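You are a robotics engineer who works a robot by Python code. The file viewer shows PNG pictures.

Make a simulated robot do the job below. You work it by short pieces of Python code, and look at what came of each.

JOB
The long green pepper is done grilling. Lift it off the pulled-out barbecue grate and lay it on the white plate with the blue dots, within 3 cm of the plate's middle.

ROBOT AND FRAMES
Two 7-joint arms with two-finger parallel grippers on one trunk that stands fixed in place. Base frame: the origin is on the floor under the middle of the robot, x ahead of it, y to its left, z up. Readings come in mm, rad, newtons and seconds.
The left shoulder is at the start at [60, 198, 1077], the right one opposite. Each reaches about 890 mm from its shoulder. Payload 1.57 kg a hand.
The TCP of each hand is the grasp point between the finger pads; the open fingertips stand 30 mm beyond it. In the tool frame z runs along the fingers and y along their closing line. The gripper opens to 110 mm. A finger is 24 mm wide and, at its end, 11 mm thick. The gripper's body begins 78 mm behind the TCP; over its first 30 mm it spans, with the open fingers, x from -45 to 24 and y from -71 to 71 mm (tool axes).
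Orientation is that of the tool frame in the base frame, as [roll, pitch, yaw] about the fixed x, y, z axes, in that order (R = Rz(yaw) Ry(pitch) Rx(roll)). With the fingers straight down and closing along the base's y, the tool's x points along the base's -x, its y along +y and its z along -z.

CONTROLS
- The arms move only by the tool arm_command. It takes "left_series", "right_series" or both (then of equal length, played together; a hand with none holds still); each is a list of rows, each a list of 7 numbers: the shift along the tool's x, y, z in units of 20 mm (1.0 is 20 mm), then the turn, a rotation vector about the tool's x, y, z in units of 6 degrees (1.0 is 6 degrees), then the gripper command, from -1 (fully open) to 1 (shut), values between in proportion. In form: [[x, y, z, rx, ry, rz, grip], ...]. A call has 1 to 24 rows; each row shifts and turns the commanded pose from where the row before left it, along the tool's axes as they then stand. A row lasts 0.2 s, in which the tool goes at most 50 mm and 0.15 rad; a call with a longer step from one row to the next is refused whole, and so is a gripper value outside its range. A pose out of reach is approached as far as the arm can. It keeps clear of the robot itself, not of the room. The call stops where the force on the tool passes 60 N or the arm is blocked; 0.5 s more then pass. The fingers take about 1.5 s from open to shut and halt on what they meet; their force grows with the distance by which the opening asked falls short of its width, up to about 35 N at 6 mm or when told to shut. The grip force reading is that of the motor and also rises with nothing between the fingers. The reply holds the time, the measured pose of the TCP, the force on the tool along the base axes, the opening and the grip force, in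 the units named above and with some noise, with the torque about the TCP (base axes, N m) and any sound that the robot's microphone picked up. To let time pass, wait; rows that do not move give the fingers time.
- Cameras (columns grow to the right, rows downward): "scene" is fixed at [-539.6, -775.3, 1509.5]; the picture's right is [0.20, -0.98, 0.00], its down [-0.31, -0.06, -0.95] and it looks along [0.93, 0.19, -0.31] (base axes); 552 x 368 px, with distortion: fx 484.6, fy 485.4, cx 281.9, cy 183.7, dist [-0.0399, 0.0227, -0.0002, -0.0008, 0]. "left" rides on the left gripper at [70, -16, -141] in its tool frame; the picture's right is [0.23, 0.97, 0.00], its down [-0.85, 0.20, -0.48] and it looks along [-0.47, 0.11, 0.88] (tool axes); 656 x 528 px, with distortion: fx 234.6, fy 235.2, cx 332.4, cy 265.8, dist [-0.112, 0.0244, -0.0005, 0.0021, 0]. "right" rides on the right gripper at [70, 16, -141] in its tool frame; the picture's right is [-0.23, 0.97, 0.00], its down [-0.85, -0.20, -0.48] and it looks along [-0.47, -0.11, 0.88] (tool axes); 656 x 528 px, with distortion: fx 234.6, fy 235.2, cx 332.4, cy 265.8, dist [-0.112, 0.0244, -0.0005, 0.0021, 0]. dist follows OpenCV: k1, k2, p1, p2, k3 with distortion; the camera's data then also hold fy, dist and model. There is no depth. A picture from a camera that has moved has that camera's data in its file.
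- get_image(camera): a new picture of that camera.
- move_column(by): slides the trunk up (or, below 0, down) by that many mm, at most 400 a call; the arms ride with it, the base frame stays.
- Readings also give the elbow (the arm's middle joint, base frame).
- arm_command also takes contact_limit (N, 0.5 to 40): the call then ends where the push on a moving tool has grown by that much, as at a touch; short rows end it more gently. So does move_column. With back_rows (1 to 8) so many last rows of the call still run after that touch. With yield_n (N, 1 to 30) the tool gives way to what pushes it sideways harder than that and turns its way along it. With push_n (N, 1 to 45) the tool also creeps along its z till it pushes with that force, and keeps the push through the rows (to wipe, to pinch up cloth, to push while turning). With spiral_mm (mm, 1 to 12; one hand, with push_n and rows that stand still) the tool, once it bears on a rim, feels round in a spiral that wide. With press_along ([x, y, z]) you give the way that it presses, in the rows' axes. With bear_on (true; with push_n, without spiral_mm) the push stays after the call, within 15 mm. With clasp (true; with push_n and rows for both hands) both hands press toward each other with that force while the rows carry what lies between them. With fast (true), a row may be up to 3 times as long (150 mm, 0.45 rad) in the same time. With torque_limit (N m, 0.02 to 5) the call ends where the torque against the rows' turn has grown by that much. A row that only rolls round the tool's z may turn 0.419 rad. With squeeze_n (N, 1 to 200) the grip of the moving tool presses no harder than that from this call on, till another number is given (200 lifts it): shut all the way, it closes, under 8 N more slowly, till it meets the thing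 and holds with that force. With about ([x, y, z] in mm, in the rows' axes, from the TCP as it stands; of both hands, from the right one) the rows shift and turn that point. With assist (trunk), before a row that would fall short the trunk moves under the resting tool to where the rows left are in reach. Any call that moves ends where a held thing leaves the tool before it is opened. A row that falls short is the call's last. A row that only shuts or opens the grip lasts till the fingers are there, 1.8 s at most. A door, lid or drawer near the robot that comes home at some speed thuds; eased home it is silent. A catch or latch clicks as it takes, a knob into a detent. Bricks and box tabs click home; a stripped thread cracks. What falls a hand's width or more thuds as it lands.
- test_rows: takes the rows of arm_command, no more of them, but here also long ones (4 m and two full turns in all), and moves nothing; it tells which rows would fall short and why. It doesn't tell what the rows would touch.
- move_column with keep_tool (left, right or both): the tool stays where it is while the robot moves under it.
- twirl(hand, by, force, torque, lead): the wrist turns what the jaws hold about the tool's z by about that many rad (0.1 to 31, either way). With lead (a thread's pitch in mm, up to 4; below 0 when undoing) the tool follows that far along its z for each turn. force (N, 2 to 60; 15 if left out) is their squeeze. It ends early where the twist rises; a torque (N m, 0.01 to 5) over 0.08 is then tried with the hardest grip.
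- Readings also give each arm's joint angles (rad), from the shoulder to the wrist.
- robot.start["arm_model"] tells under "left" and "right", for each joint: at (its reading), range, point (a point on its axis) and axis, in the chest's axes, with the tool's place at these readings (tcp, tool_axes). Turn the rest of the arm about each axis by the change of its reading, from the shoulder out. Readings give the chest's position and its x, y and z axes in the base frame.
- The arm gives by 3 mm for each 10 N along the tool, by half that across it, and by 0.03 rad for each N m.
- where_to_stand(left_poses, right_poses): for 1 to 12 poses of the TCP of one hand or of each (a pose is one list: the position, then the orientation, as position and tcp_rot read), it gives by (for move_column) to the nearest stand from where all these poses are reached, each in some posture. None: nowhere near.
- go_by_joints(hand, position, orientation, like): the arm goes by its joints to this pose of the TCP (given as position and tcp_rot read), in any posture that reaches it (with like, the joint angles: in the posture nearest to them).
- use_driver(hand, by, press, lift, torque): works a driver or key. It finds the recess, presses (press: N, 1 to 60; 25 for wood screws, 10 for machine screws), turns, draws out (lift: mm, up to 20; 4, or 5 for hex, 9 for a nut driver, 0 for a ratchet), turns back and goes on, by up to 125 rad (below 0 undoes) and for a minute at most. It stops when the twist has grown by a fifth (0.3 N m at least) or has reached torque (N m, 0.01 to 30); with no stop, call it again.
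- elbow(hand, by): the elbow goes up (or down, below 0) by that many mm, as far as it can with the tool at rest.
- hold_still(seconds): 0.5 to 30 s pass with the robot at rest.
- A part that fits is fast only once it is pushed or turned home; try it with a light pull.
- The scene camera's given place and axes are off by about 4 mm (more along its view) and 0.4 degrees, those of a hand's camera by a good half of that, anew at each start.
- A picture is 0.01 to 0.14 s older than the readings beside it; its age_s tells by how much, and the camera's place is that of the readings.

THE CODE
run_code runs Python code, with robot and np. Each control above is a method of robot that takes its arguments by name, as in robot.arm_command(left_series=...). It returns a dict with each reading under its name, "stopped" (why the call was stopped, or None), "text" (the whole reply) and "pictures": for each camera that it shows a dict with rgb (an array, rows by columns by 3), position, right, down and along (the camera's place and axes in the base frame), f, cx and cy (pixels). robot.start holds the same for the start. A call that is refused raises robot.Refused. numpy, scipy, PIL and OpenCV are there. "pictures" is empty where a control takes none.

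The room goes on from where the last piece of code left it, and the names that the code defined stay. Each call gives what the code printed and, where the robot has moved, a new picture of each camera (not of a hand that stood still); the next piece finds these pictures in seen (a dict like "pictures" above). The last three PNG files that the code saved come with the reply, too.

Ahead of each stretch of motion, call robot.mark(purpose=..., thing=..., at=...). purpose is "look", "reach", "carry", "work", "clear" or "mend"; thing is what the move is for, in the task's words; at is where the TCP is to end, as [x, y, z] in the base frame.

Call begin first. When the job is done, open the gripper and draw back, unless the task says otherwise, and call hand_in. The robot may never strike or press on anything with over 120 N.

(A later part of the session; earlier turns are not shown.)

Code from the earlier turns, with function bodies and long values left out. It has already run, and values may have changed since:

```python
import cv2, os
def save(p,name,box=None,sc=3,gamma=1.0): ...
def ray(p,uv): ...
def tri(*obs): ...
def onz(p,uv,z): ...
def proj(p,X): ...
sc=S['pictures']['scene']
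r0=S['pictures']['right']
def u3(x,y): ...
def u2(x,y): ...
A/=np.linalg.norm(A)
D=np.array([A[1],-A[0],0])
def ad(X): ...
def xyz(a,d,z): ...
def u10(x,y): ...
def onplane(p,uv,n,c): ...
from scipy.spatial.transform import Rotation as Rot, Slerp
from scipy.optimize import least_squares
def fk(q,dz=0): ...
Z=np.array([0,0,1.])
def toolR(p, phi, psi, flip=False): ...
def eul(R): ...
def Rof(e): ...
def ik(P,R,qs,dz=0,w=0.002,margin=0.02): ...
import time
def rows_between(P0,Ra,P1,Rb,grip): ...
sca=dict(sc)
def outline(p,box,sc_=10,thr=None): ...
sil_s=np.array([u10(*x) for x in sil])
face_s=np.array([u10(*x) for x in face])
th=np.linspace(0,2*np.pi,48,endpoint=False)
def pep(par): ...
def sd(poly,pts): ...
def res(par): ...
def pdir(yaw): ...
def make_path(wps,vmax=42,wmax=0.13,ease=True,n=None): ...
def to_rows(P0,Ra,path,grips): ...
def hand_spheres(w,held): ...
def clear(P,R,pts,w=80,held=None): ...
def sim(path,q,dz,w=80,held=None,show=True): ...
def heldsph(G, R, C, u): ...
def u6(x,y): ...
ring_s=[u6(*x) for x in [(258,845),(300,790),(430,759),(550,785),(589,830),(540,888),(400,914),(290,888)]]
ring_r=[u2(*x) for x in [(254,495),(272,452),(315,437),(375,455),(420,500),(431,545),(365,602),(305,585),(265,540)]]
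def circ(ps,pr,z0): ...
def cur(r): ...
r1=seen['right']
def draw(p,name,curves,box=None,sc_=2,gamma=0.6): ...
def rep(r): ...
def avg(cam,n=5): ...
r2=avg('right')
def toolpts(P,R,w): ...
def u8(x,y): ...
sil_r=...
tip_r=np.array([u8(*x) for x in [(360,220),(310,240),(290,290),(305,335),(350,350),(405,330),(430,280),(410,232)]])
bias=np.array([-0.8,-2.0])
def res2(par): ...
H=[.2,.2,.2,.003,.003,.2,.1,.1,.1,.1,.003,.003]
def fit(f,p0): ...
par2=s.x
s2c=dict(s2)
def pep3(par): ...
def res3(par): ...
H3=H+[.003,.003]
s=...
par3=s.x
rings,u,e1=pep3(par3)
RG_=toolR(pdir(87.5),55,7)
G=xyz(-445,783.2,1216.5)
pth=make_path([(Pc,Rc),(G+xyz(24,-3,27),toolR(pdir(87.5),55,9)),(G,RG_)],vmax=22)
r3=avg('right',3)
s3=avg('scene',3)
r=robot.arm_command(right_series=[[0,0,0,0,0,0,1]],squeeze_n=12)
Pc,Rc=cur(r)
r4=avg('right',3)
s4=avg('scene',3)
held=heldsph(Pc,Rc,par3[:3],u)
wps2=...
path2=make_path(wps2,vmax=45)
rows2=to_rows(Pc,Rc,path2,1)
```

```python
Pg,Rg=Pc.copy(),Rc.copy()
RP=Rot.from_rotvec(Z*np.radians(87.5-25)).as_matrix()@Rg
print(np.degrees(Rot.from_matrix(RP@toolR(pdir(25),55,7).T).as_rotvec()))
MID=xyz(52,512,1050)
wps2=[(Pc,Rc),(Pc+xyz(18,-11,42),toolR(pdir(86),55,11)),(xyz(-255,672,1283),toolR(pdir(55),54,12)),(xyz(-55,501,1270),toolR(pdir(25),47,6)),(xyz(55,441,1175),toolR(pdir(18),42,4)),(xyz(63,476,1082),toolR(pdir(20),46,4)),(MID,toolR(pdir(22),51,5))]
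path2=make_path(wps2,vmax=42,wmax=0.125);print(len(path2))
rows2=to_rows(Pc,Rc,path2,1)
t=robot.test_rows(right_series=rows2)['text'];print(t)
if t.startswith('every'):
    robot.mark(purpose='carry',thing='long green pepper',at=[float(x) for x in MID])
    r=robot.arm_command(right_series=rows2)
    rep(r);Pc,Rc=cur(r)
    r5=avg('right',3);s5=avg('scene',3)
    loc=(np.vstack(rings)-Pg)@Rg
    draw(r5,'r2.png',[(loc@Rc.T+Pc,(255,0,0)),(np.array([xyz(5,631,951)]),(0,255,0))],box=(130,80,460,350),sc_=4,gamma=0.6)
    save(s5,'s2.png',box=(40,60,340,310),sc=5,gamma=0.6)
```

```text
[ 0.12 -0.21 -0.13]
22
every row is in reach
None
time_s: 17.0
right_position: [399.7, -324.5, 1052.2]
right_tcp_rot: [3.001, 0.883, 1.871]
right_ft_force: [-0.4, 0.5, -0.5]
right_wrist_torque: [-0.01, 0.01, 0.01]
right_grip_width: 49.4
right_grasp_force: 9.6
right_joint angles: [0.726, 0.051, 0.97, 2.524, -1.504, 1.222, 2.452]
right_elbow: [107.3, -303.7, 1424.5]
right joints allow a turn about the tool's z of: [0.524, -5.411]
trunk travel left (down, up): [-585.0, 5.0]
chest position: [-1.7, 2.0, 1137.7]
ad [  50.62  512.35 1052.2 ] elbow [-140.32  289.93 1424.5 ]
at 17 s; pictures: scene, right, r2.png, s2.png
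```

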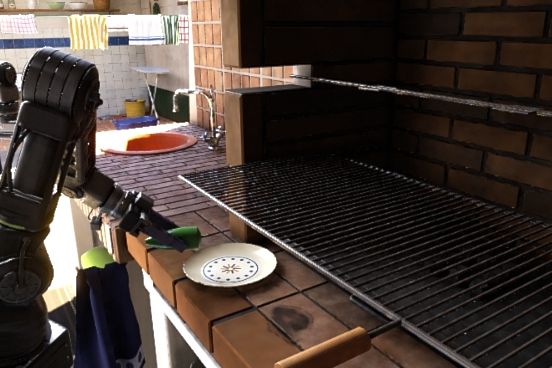

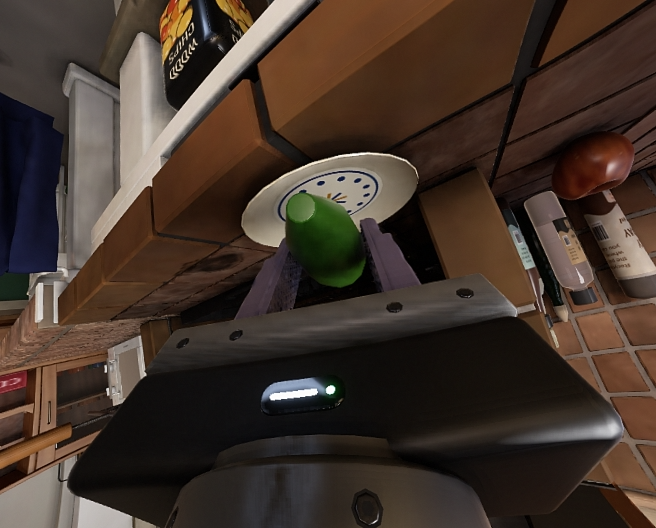

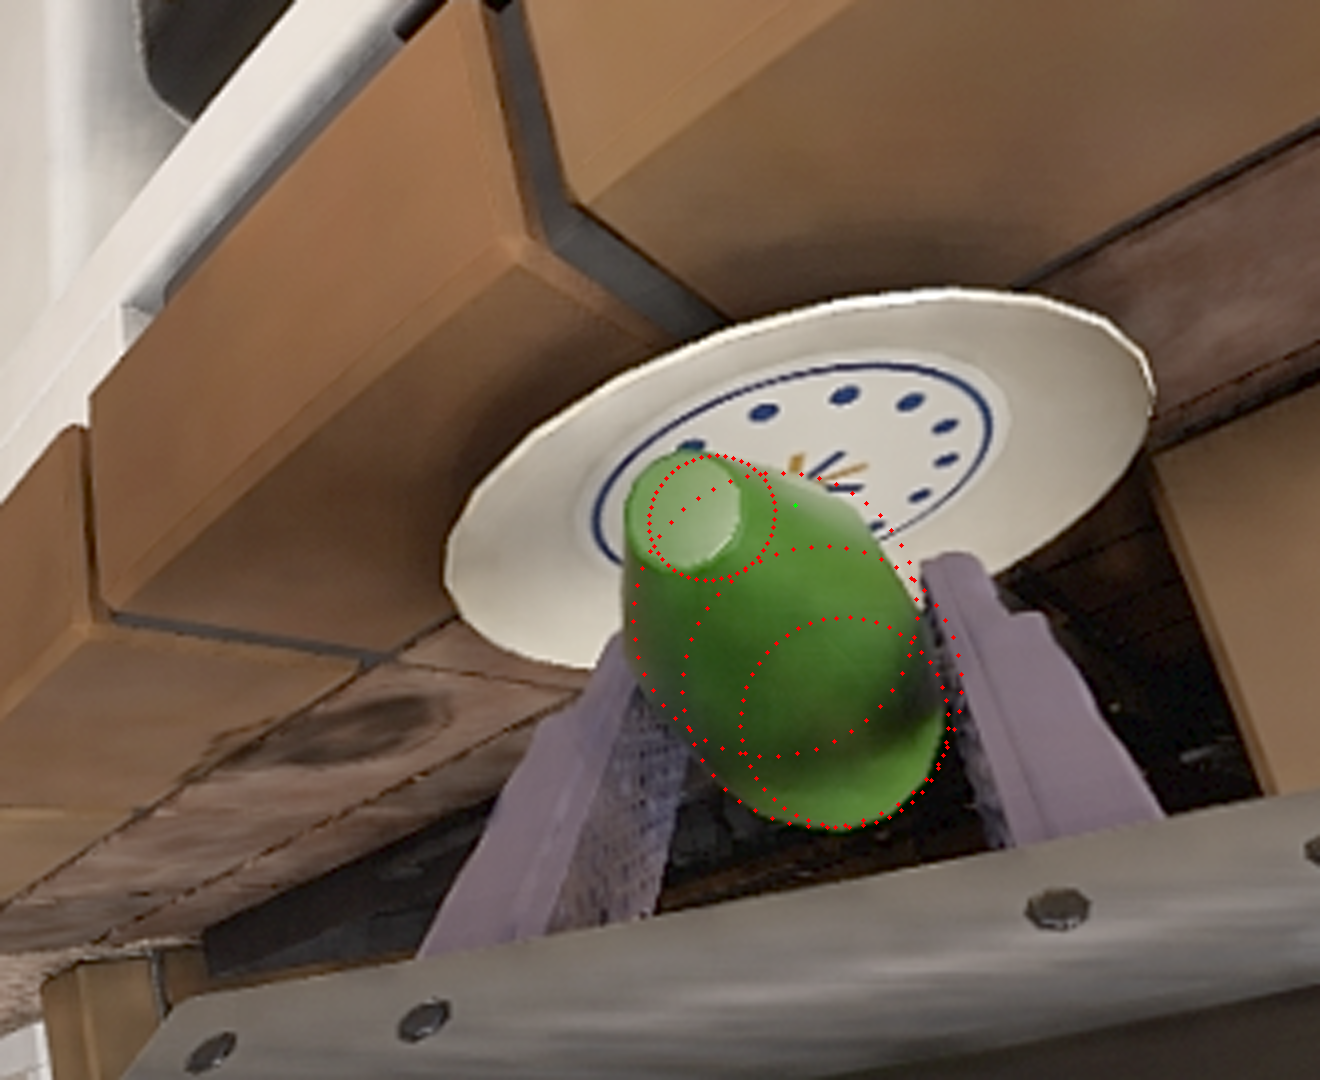

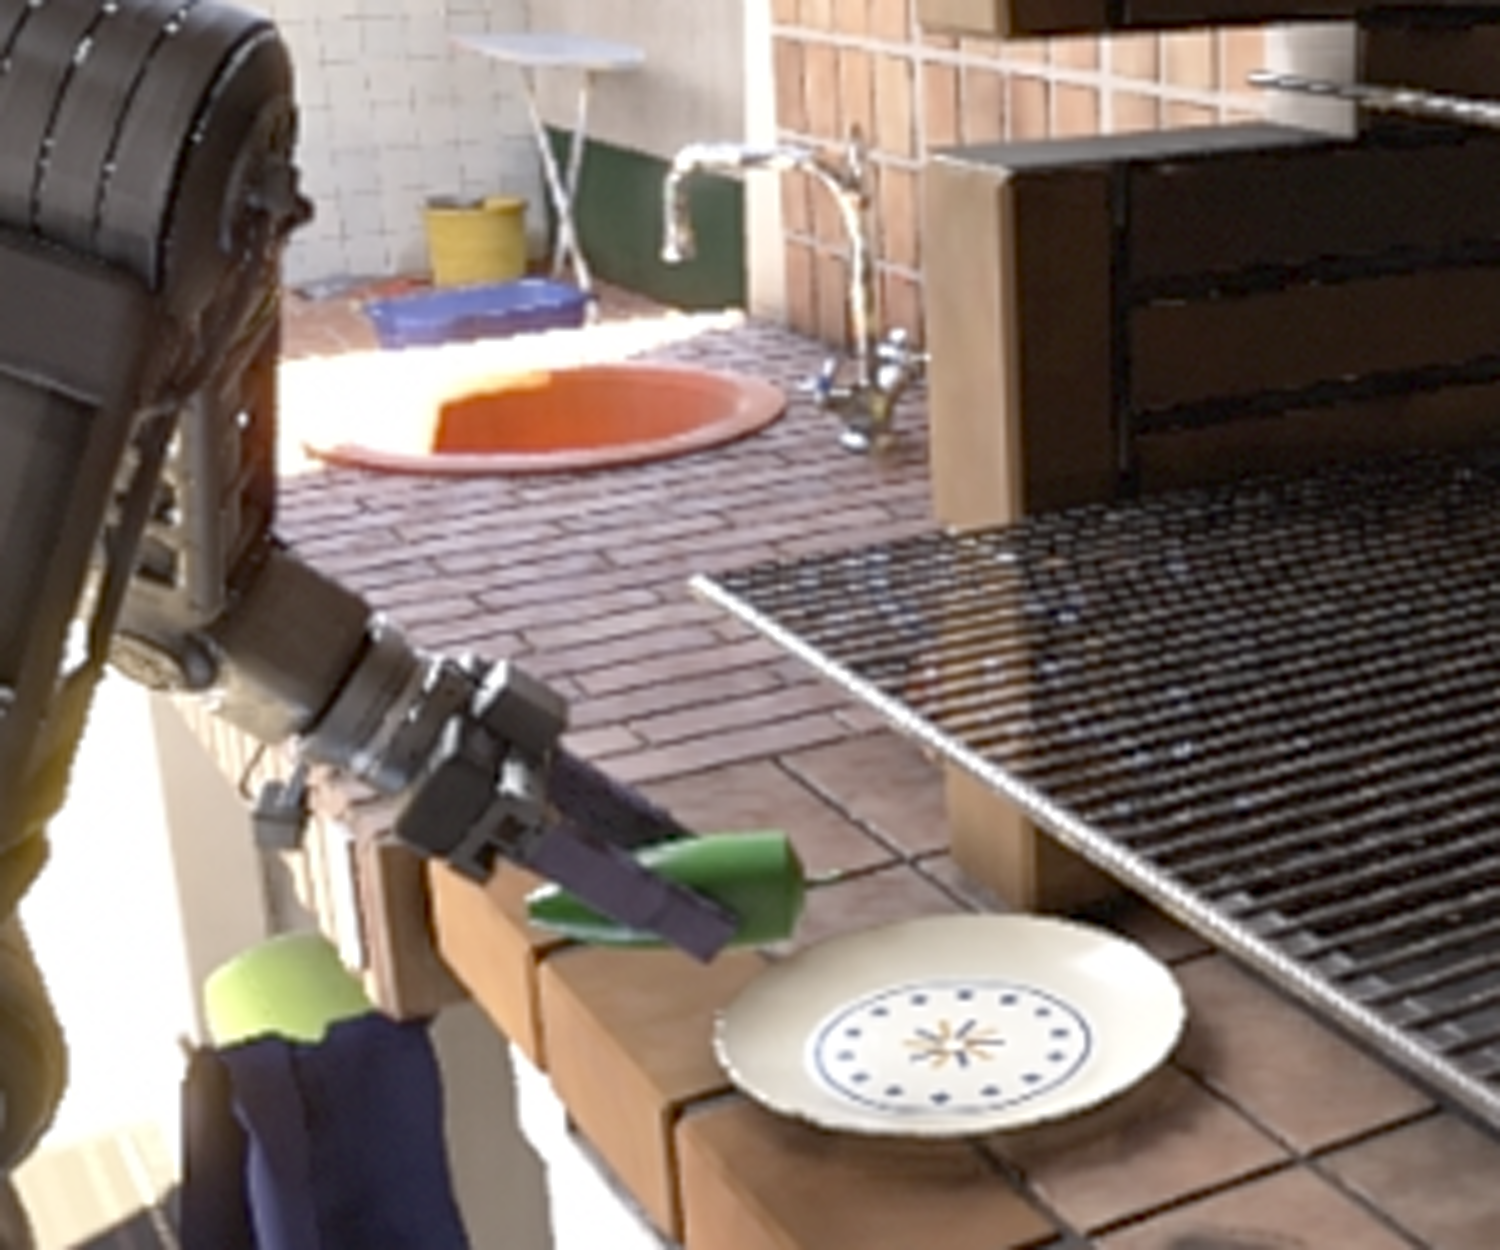

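```python
def u4(x,y): return (130+(x+.5)/4-.5,80+(y+.5)/4-.5)
def u4b(x,y): return (0+(x+.5)/4-.5,160+(y+.5)/4-.5)
ring5=[u4(*x) for x in [(612,560),(594,520),(620,470),(700,412),(790,375),(880,365),(960,380),(990,425),(965,480),(900,532)]]
ring1=[u4b(*x) for x in [(616,300),(640,228),(725,188),(820,215),(895,290),(920,380),(890,455),(810,483),(720,455),(645,380)]]
for use in ([(r0,ring_r),(r1,ring1),(r5,ring5)],[(s2c,ring_s),(r5,ring5)],[(s2c,ring_s),(r0,ring_r),(r1,ring1),(r5,ring5)]):
    f=lambda x:[np.linalg.norm(onz(p,u_,x[2])[:2]-x[:2])-x[3] for p,us in use for u_ in us]
    s=least_squares(f,[452,-441,950,66]);print(s.x,ad(s.x[:3]),np.abs(s.fun).max())
PCEN=s.x[:3]
lp=loc@RP.T
print('pepper lowest rel TCP',lp[:,2].min(),'mid',ad((lp[:48].mean(0)+lp[-48:].mean(0))/2))
```

```text
[ 453.51 -442.53  946.3    66.93] [  4.61 633.63 946.3 ] 4.746810951709762
[ 454.5  -442.95  945.45   65.97] [  5.01 634.63 945.45] 2.2026213235644576
[ 453.68 -443.01  945.9    66.6 ] [  4.39 634.09 945.9 ] 5.059027018242901
pepper lowest rel TCP -37.21382363806631 mid [  3.05  -2.61 -11.06]
at 17 s; pictures: none, as the robot has not moved
```

```python
PL=xyz(5.3,632,983)
pth=make_path([(Pc,Rc),(xyz(30,575,1021),toolR(pdir(24),54.5,6.5)),(xyz(11,619,1004),RP),(PL+9*Z,RP)],vmax=26)
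q=sim(pth,np.array(r['right_joint angles']),60,w=50,held=held)
rows=to_rows(Pc,Rc,pth,1)
t=robot.test_rows(right_series=rows)['text'];print(t)
if t.startswith('every'):
    robot.mark(purpose='carry',thing='long green pepper',at=[float(x) for x in PL])
    r=robot.arm_command(right_series=rows);rep(r);Pc,Rc=cur(r)
    if r['stopped'] is None and np.linalg.norm(r['right_ft_force'])<3 and np.linalg.norm(Pc-PL-9*Z)<5:
        dn=[float(x) for x in Rc.T@(-1.5*Z)/20]+[0,0,0,1]
        r=robot.arm_command(right_series=[dn]*13,contact_limit=2);rep(r);Pc,Rc=cur(r)
    r6=avg('right',3);s6=avg('scene',3)
    draw(r6,'r2.png',[(loc@Rc.T+Pc,(255,0,0))],box=(130,80,520,350),sc_=4,gamma=0.7)
    save(s6,'s2.png',box=(60,120,320,310),sc=5,gamma=0.6)
```

```text
[  49  519 1048] [ 0.73  0.06  0.96  2.52 -1.54  1.23  2.47] 0.0 [(56, 'body', 'grate'), (62, 'pep', 'counter'), (74, 'finger', 'counter')]
[  44  533 1040] [ 0.75  0.12  0.93  2.51 -1.61  1.26  2.5 ] 0.0 [(49, 'body', 'grate'), (54, 'pep', 'counter'), (66, 'finger', 'counter')]
[  38  553 1030] [ 0.76  0.19  0.88  2.49 -1.72  1.28  2.54] 0.0 [(44, 'pep', 'counter'), (45, 'body', 'grate'), (56, 'finger', 'counter')]
[  31  573 1022] [ 0.79  0.23  0.84  2.46 -1.8   1.29  2.55] 0.0 [(36, 'pep', 'counter'), (40, 'body', 'grate'), (47, 'finger', 'counter')]
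[  22  594 1015] [ 0.82  0.26  0.8   2.43 -1.87  1.27  2.55] 0.0 [(30, 'pep', 'counter'), (35, 'body', 'grate'), (41, 'finger', 'counter')]
[  13  614 1007] [ 0.85  0.29  0.76  2.39 -1.93  1.25  2.55] 0.0 [(22, 'pep', 'counter'), (33, 'finger', 'counter'), (41, 'body', 'grate')]
[  8 626 998] [ 0.86  0.32  0.74  2.37 -1.97  1.24  2.55] 0.0 [(12, 'pep', 'counter'), (23, 'finger', 'counter'), (47, 'wrist', 'grate')]
[  5 632 992] [ 0.87  0.34  0.72  2.36 -2.    1.24  2.55] 0.0 [(7, 'pep', 'counter'), (18, 'finger', 'counter'), (42, 'cam', 'counter')]
every row is in reach
None
time_s: 19.4
right_position: [453.0, -441.7, 992.0]
right_tcp_rot: [2.923, 0.948, 1.744]
right_ft_force: [-0.1, 0.0, -0.7]
right_wrist_torque: [0.01, 0.01, 0.0]
right_grip_width: 49.4
right_grasp_force: 9.9
right_joint angles: [0.885, 0.36, 0.726, 2.353, -2.014, 1.239, 2.553]
right_elbow: [162.9, -378.7, 1368.5]
right joints allow a turn about the tool's z of: [0.524, -5.585]
trunk travel left (down, up): [-585.0, 5.0]
chest position: [-0.6, 1.2, 1138.4]
ad [  4.84 632.68 992.  ] elbow [-154.5  382.2 1368.5]
stopped in row 8 (right hand): the force on the tool changed by as much as was asked; the commanded pose now lies on the row's line, as far along as the tool got
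time_s: 21.4
right_position: [453.1, -441.9, 982.6]
right_tcp_rot: [2.923, 0.948, 1.745]
right_ft_force: [0.2, -0.7, 0.7]
right_wrist_torque: [0.01, 0.04, 0.0]
right_grip_width: 49.0
right_grasp_force: 10.1
right_joint angles: [0.878, 0.391, 0.71, 2.349, -2.04, 1.255, 2.573]
right_elbow: [170.8, -381.0, 1364.4]
right joints allow a turn about the tool's z of: [0.524, -5.585]
trunk travel left (down, up): [-586.0, 4.0]
chest position: [-0.7, 1.3, 1138.4]
stopped in row 8 (right hand): the force on the tool changed by as much as was asked; the commanded pose now lies on the row's line, as far along as the tool got
ad [  4.77 632.89 982.6 ] elbow [-150.57  389.44 1364.4 ]
at 21 s; pictures: scene, right, r2.png, s2.png
```

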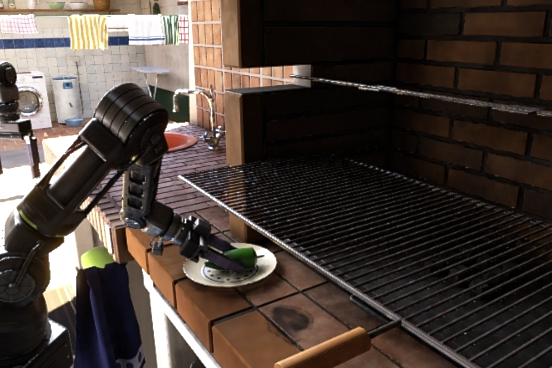

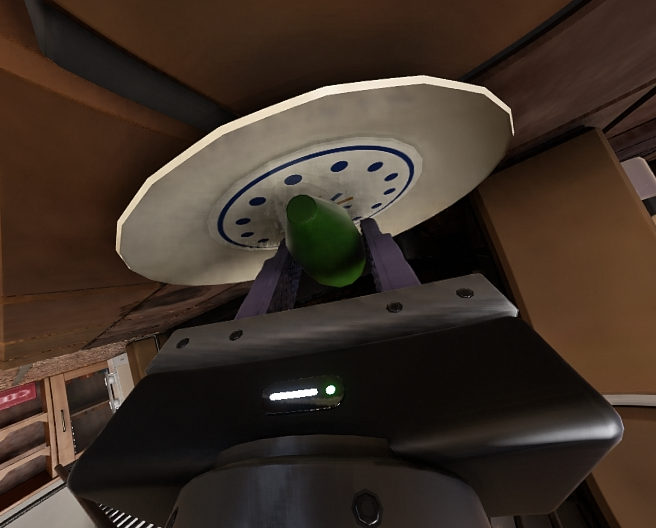

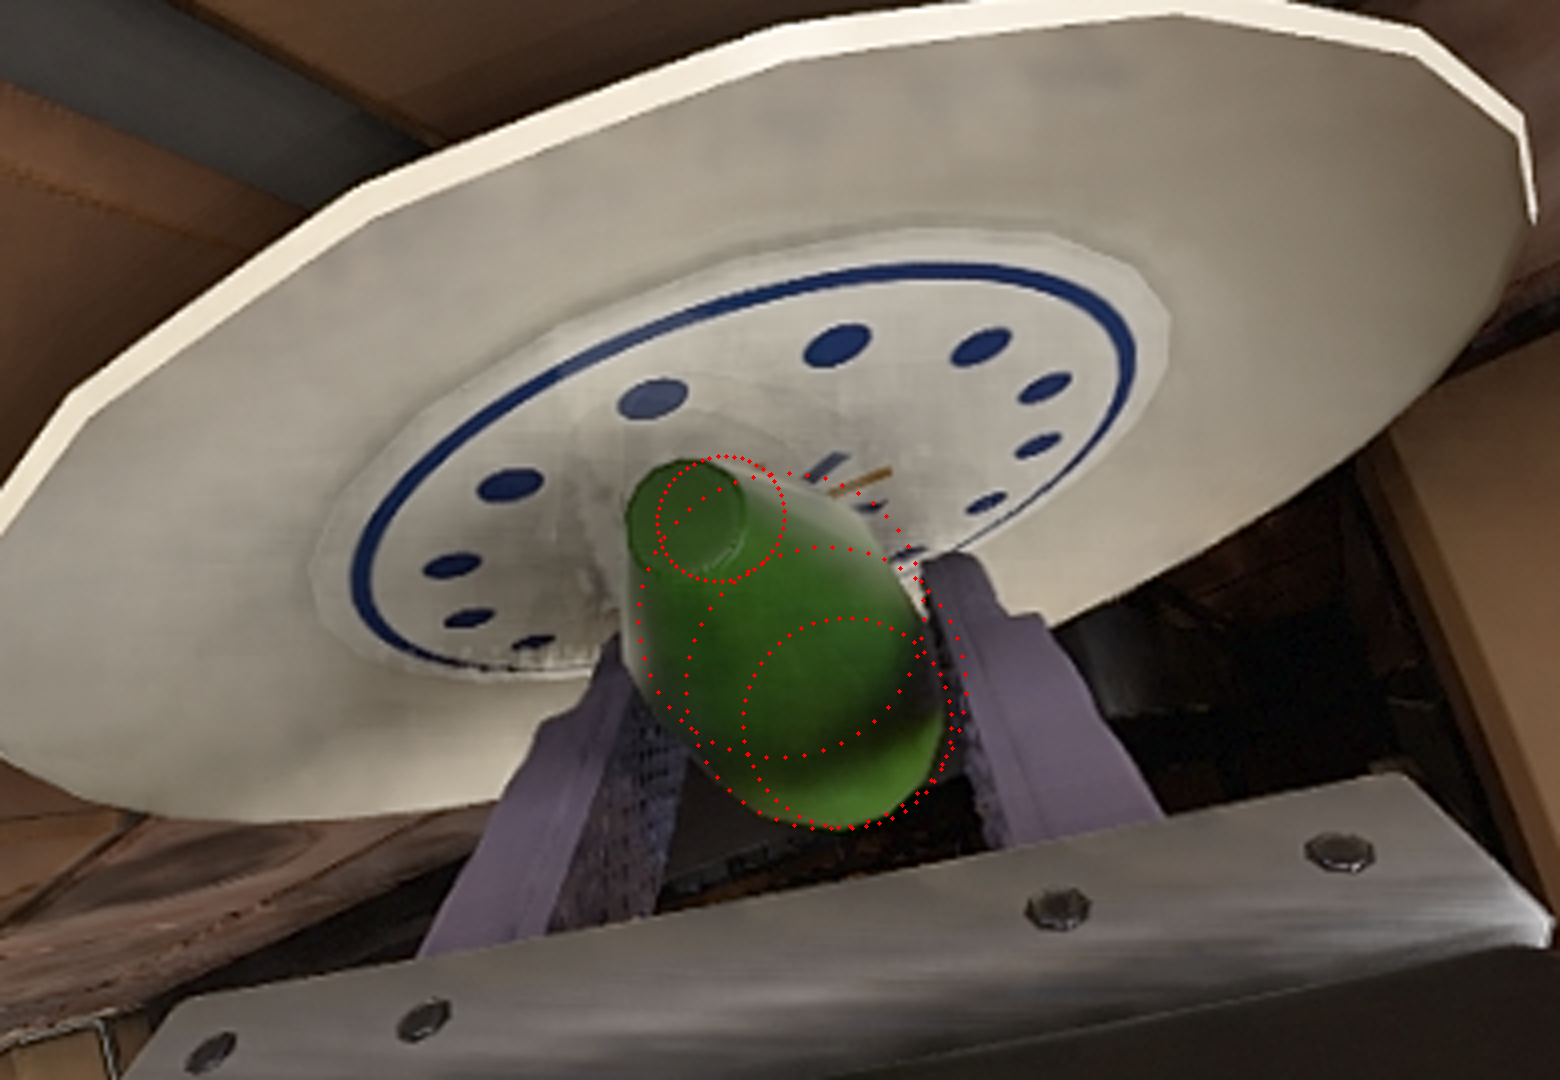

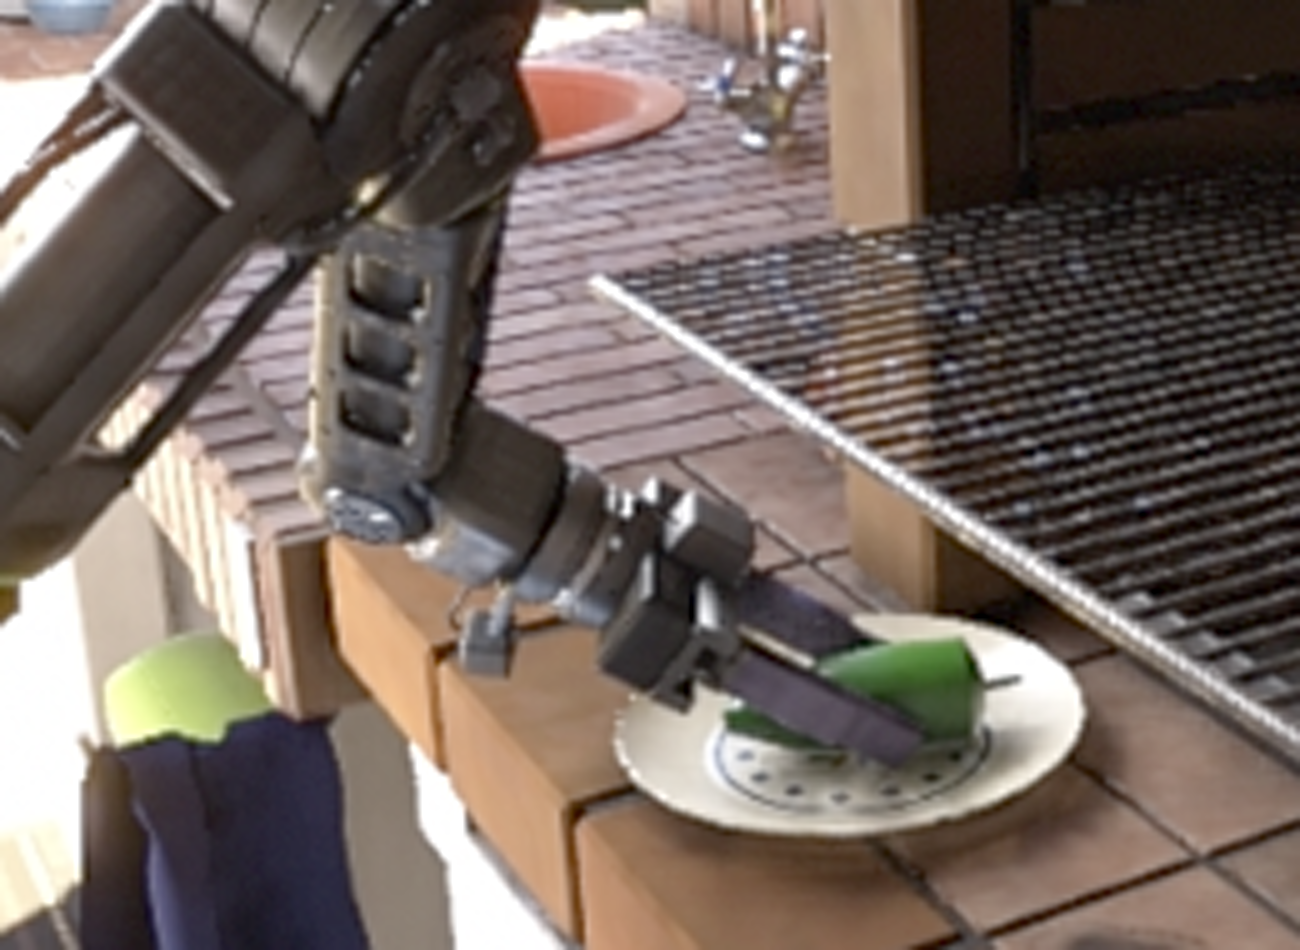

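```python
robot.mark(purpose='clear',thing='long green pepper',at=[float(x) for x in Pc])
r=robot.arm_command(right_series=[[0,0,0,0,0,0,-0.27]]);rep(r);Pc,Rc=cur(r)
r7=avg('right',3);s7=avg('scene',3)
draw(r7,'r2.png',[(loc@Rc.T+Pc,(255,0,0))],box=(180,120,470,330),sc_=4,gamma=0.7)
```

```text
None
time_s: 22.2
right_position: [452.4, -438.6, 981.0]
right_tcp_rot: [2.924, 0.949, 1.744]
right_ft_force: [0.7, -0.1, -0.2]
right_mean force: [0.03, -0.2, -0.02]
right_wrist_torque: [0.01, 0.05, -0.02]
right_grip_width: 70.2
right_grasp_force: 0.1
right_joint angles: [0.876, 0.393, 0.71, 2.353, -2.04, 1.258, 2.576]
right_elbow: [166.9, -381.5, 1362.8]
right joints allow a turn about the tool's z of: [0.524, -5.585]
trunk travel left (down, up): [-586.0, 4.0]
chest position: [-0.6, 1.3, 1138.4]
ad [  6.62 630.07 981.  ] elbow [-153.67  387.02 1362.8 ]
at 22 s; pictures: scene, right, r2.png
```

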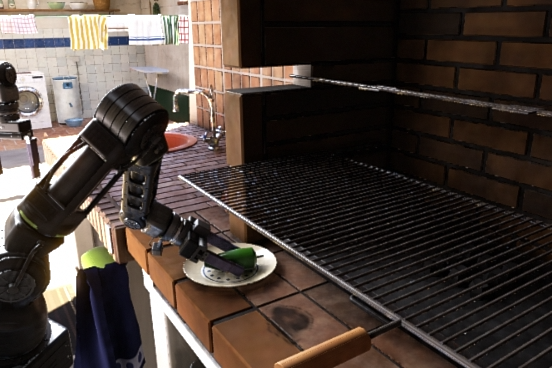

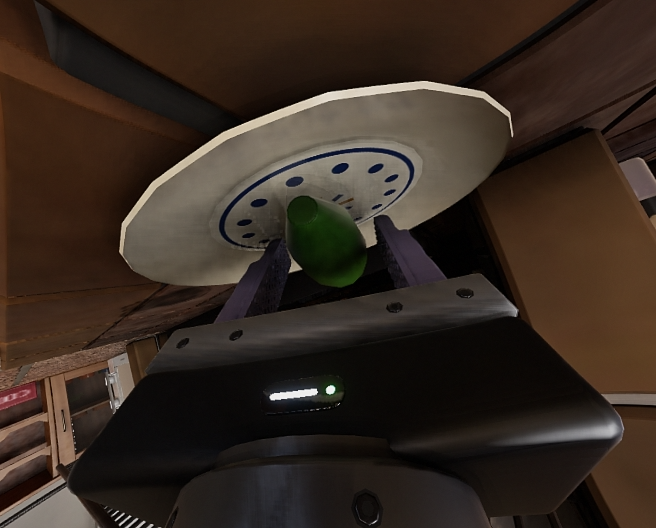

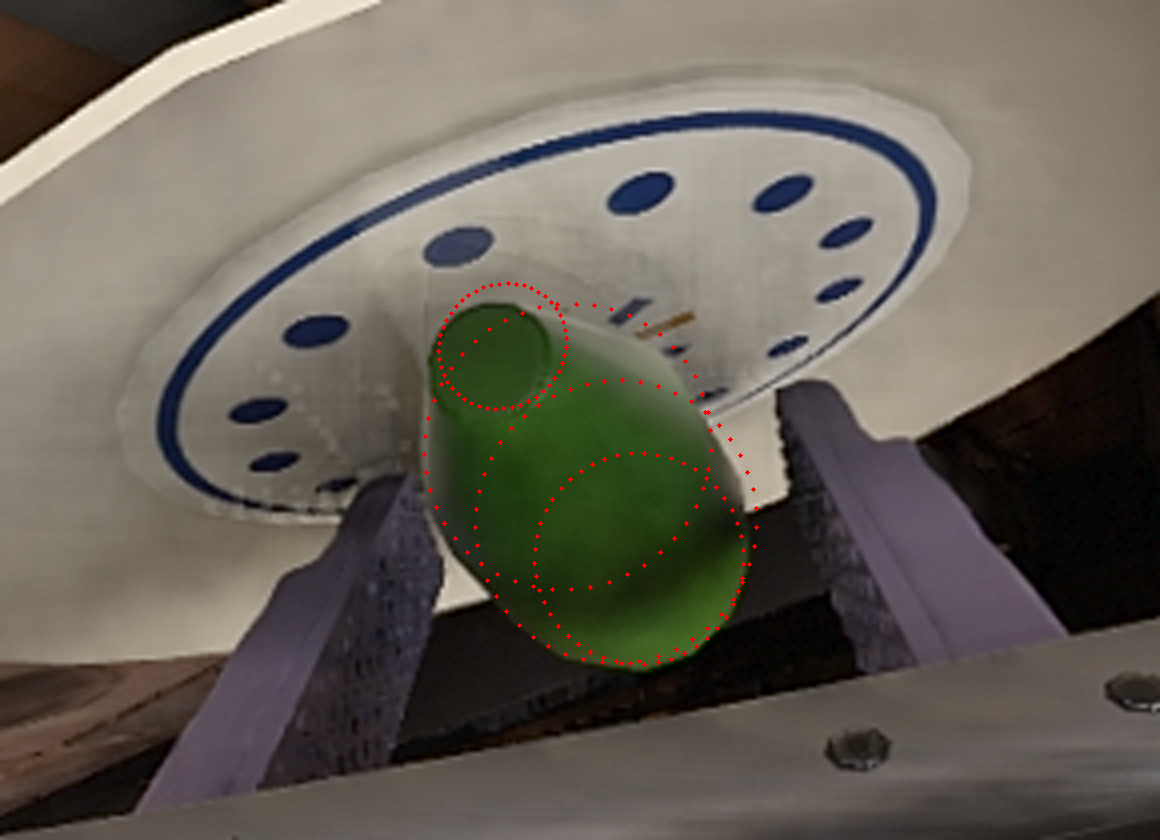

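```python
END=xyz(85,485,1075)
pth=make_path([(Pc,Rc),(Pc-50*Rc[:,2],Rc),(Pc-105*Rc[:,2]-3*Z,toolR(pdir(23),52,6)),(END,toolR(pdir(19),46,4))],vmax=30)
q=sim(pth,np.array(r['right_joint angles']),60,w=100)
gr=list(np.interp(np.arange(len(pth)),[0,2,len(pth)-2],[-0.27,-0.27,-1]))
rows=to_rows(Pc,Rc,pth,gr)
t=robot.test_rows(right_series=rows)['text'];print(t)
if t.startswith('every'):
    robot.mark(purpose='clear',thing='long green pepper',at=[float(x) for x in END])
    r=robot.arm_command(right_series=rows);rep(r);Pc,Rc=cur(r)
    r8=avg('right',3);s8=avg('scene',3)
    cc=np.array([PCEN+30*np.array([np.cos(x),np.sin(x),0]) for x in th])
    draw(r8,'r2.png',[(cc,(255,0,0))],box=(220,110,440,280),sc_=6,gamma=0.7)
    draw(s8,'s2.png',[(cc,(255,0,0))],box=(160,220,300,300),sc_=9,gamma=0.7)
```

```text
[  9 623 986] [ 0.86  0.37  0.73  2.37 -2.    1.27  2.58] 0.0 [(9, 'finger', 'counter'), (37, 'cam', 'counter'), (58, 'body', 'counter')]
[ 15 608 997] [ 0.84  0.33  0.76  2.4  -1.95  1.29  2.58] 0.0 [(20, 'finger', 'counter'), (50, 'cam', 'counter'), (51, 'body', 'grate')]
[  22  587 1013] [ 0.82  0.27  0.81  2.44 -1.86  1.3   2.58] 0.0 [(35, 'finger', 'counter'), (39, 'body', 'grate'), (60, 'wrist', 'grate')]
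[  29  565 1027] [ 0.8   0.18  0.86  2.48 -1.75  1.25  2.54] 0.0 [(37, 'body', 'grate'), (50, 'finger', 'counter'), (67, 'wrist', 'grate')]
[  39  544 1041] [ 0.78  0.09  0.91  2.5  -1.62  1.2   2.47] 0.0 [(38, 'body', 'grate'), (64, 'finger', 'counter'), (74, 'finger', 'grate')]
[  52  524 1053] [ 0.74  0.02  0.95  2.5  -1.5   1.17  2.4 ] 0.0 [(50, 'body', 'grate'), (76, 'finger', 'counter'), (77, 'finger', 'grate')]
[  68  505 1064] [ 0.7  -0.01  0.99  2.48 -1.38  1.17  2.34] 0.0 [(67, 'body', 'grate'), (84, 'finger', 'grate'), (87, 'finger', 'counter')]
[  79  491 1071] [ 0.67 -0.02  1.02  2.46 -1.31  1.18  2.3 ] 0.0 [(80, 'body', 'grate'), (90, 'finger', 'grate'), (95, 'finger', 'counter')]
[  85  485 1075] [ 0.66 -0.03  1.03  2.45 -1.28  1.19  2.28] 0.0 [(87, 'body', 'grate'), (94, 'finger', 'grate'), (99, 'finger', 'counter')]
every row is in reach
None
time_s: 24.6
right_position: [404.9, -281.1, 1077.1]
right_tcp_rot: [3.043, 0.803, 1.958]
right_ft_force: [0.3, -0.5, 0.1]
right_wrist_torque: [0.01, -0.01, -0.01]
right_grip_width: 110.2
right_grasp_force: 0.0
right_joint angles: [0.639, -0.016, 1.004, 2.449, -1.29, 1.189, 2.278]
right_elbow: [92.4, -289.4, 1434.0]
right joints allow a turn about the tool's z of: [0.698, -5.236]
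trunk travel left (down, up): [-586.0, 4.0]
chest position: [-0.9, 1.6, 1138.4]
ad [  85.12  485.51 1077.1 ] elbow [-140.64  269.28 1434.  ]
at 25 s; pictures: scene, right, r2.png, s2.png
```

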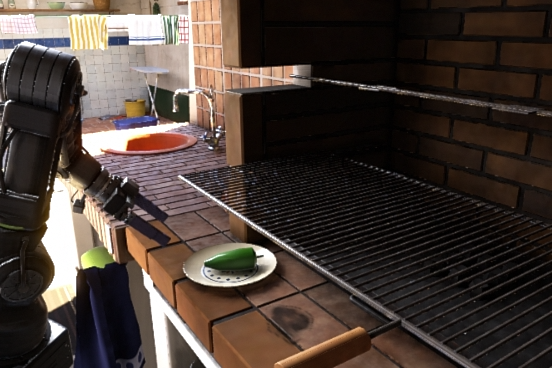

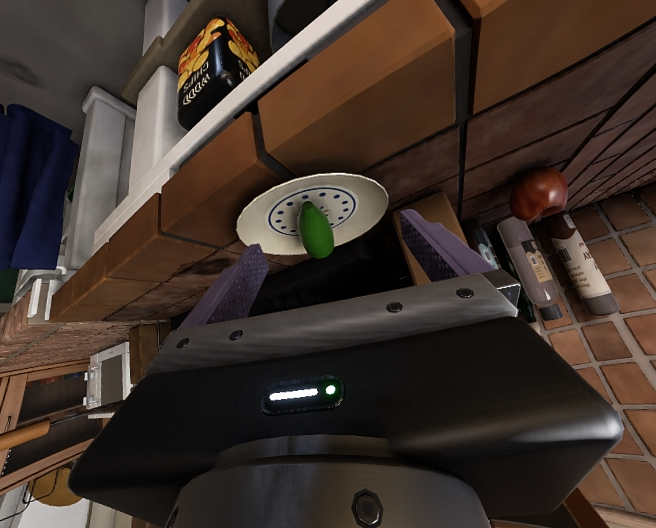

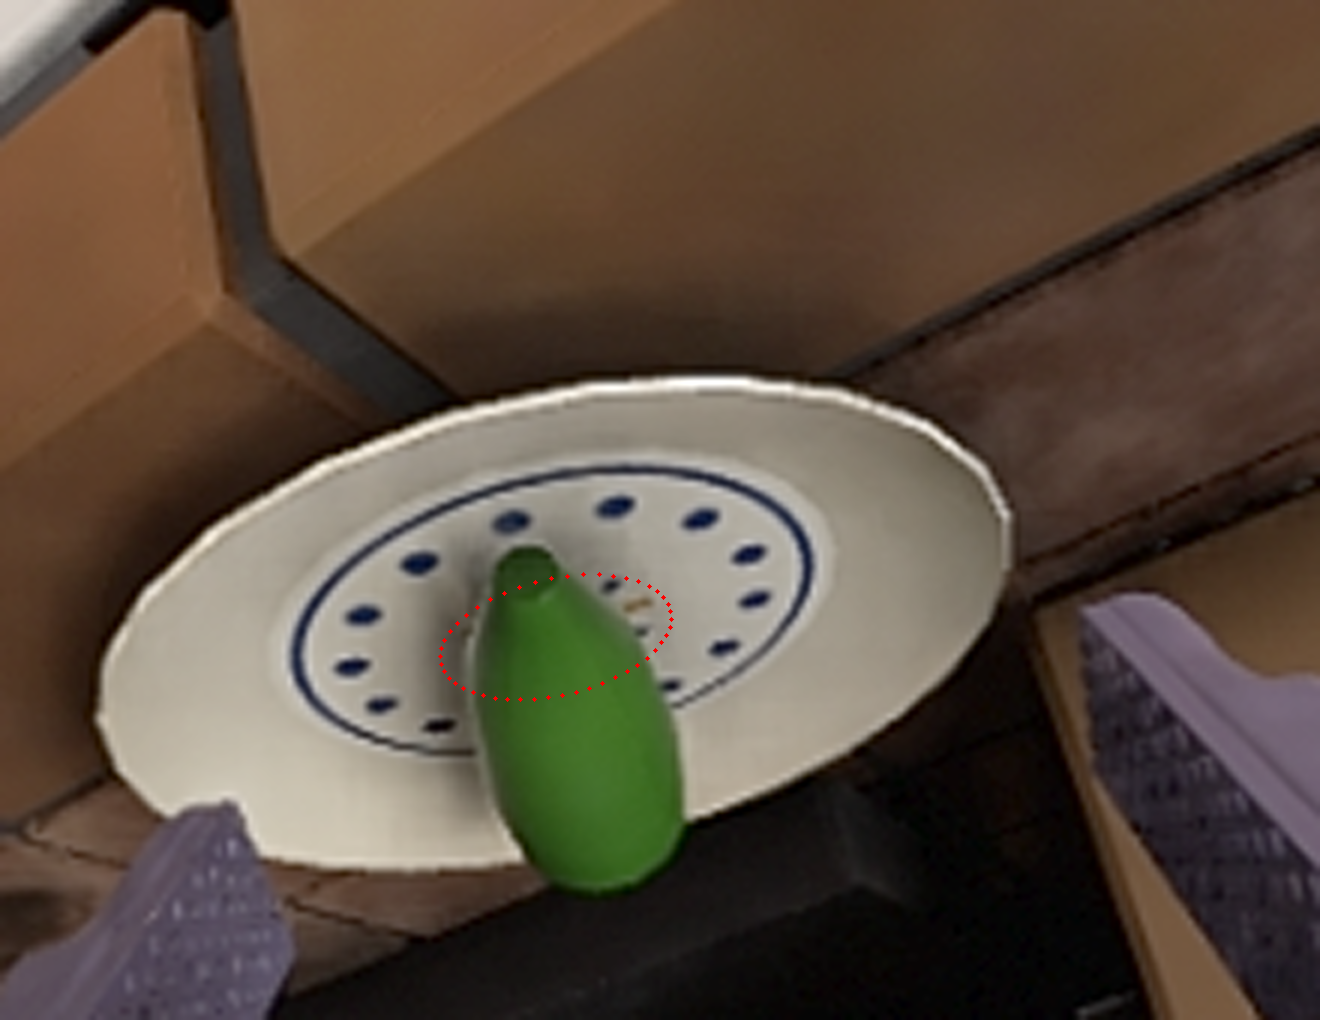

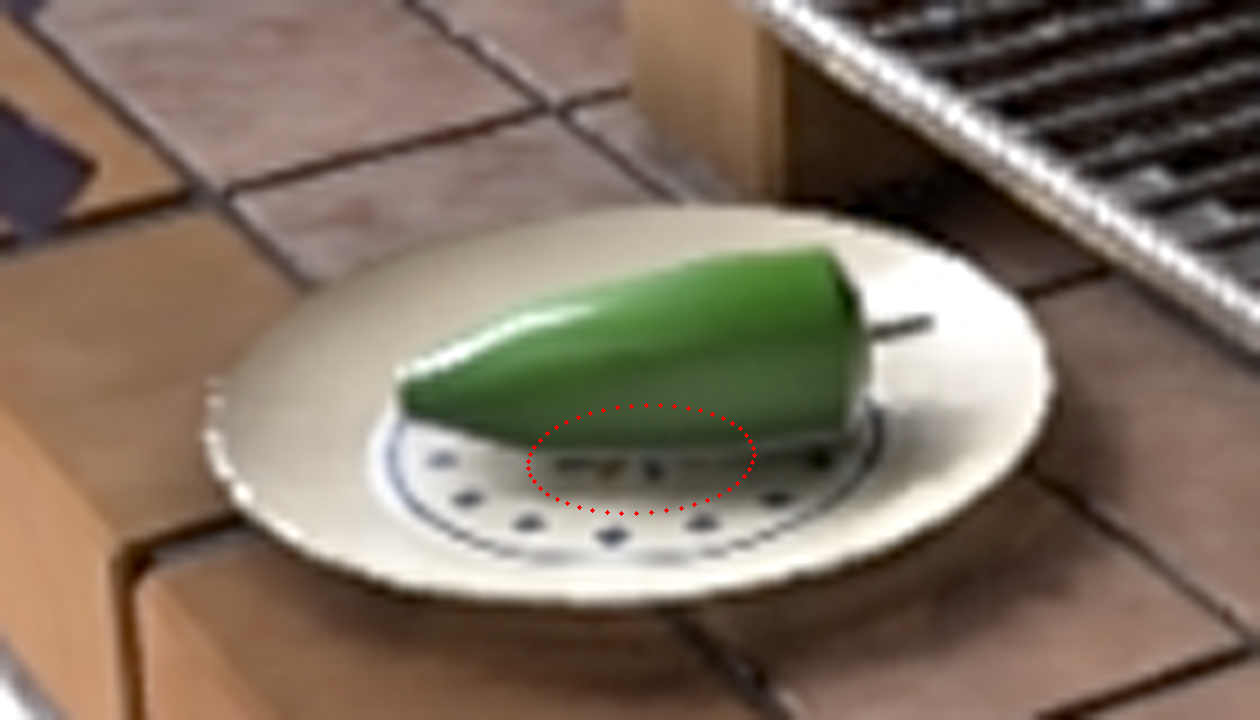

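```python
def u9(x,y): return (160+(x+.5)/9-.5,220+(y+.5)/9-.5)
def u6r(x,y): return (220+(x+.5)/6-.5,110+(y+.5)/6-.5)
s8c=dict(s8);s8c['cx']+=bias[0];s8c['cy']+=bias[1]
tip,e=tri((s8c,u9(402,398)),(r8,u6r(526,572)));end=onz(s8c,u9(840,342),946+29)
print('tip',tip,e,'end',end,'middle off plate',((tip+end)/2-PCEN)[:2],np.linalg.norm(((tip+end)/2-PCEN)[:2]))
time.sleep(2)
r9=avg('right',3);s9=avg('scene',3)
def cen(p,b):
    im=p['rgb'][b[1]:b[3],b[0]:b[2]].astype(float);m=(im[...,1]>1.3*im[...,0])&(im[...,1]>1.3*im[...,2])&(im[...,1]>25);y,x=np.nonzero(m);return x.mean()+b[0],y.mean()+b[1],m.sum()
print(cen(r8,(280,190,350,270)),cen(r9,(280,190,350,270)),cen(s8,(195,235,275,285)),cen(s9,(195,235,275,285)))
for n,b in [('grate',(185,165,390,235)),('grate handle',(280,300,552,368)),('plate front',(185,274,280,295))]:
    g0=cv2.cvtColor(sca['rgb'][b[1]:b[3],b[0]:b[2]],cv2.COLOR_RGB2GRAY).astype(np.float32);g1=cv2.cvtColor(s9['rgb'][b[1]:b[3],b[0]:b[2]],cv2.COLOR_RGB2GRAY).astype(np.float32)
    print(n,cv2.phaseCorrelate(g0,g1))
```

```text
tip [ 431.55 -386.28  962.8 ] [0.8, 0.8] end [ 465.01 -497.53  975.  ] middle off plate [-5.4   1.11] 5.5115434323914
(np.float64(315.74517087667164), np.float64(231.56612184249627), np.int64(1346)) (np.float64(315.76661742983754), np.float64(231.58124076809452), np.int64(1354)) (np.float64(233.6325966850829), np.float64(259.6160220994475), np.int64(724)) (np.float64(233.54607977991748), np.float64(259.63548830811555), np.int64(727))
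grate ((-0.008668514159850815, -0.007267131239501623), 0.9292449861642265)
grate handle ((0.02256290898421298, -0.028143598172711393), 0.9613061966259538)
plate front ((0.19652564023846963, 0.07727433573062292), 0.9559872943080134)
at 25 s; pictures: none, as the robot has not moved
```

Request:
hand_in()

```text
Handed in.
```

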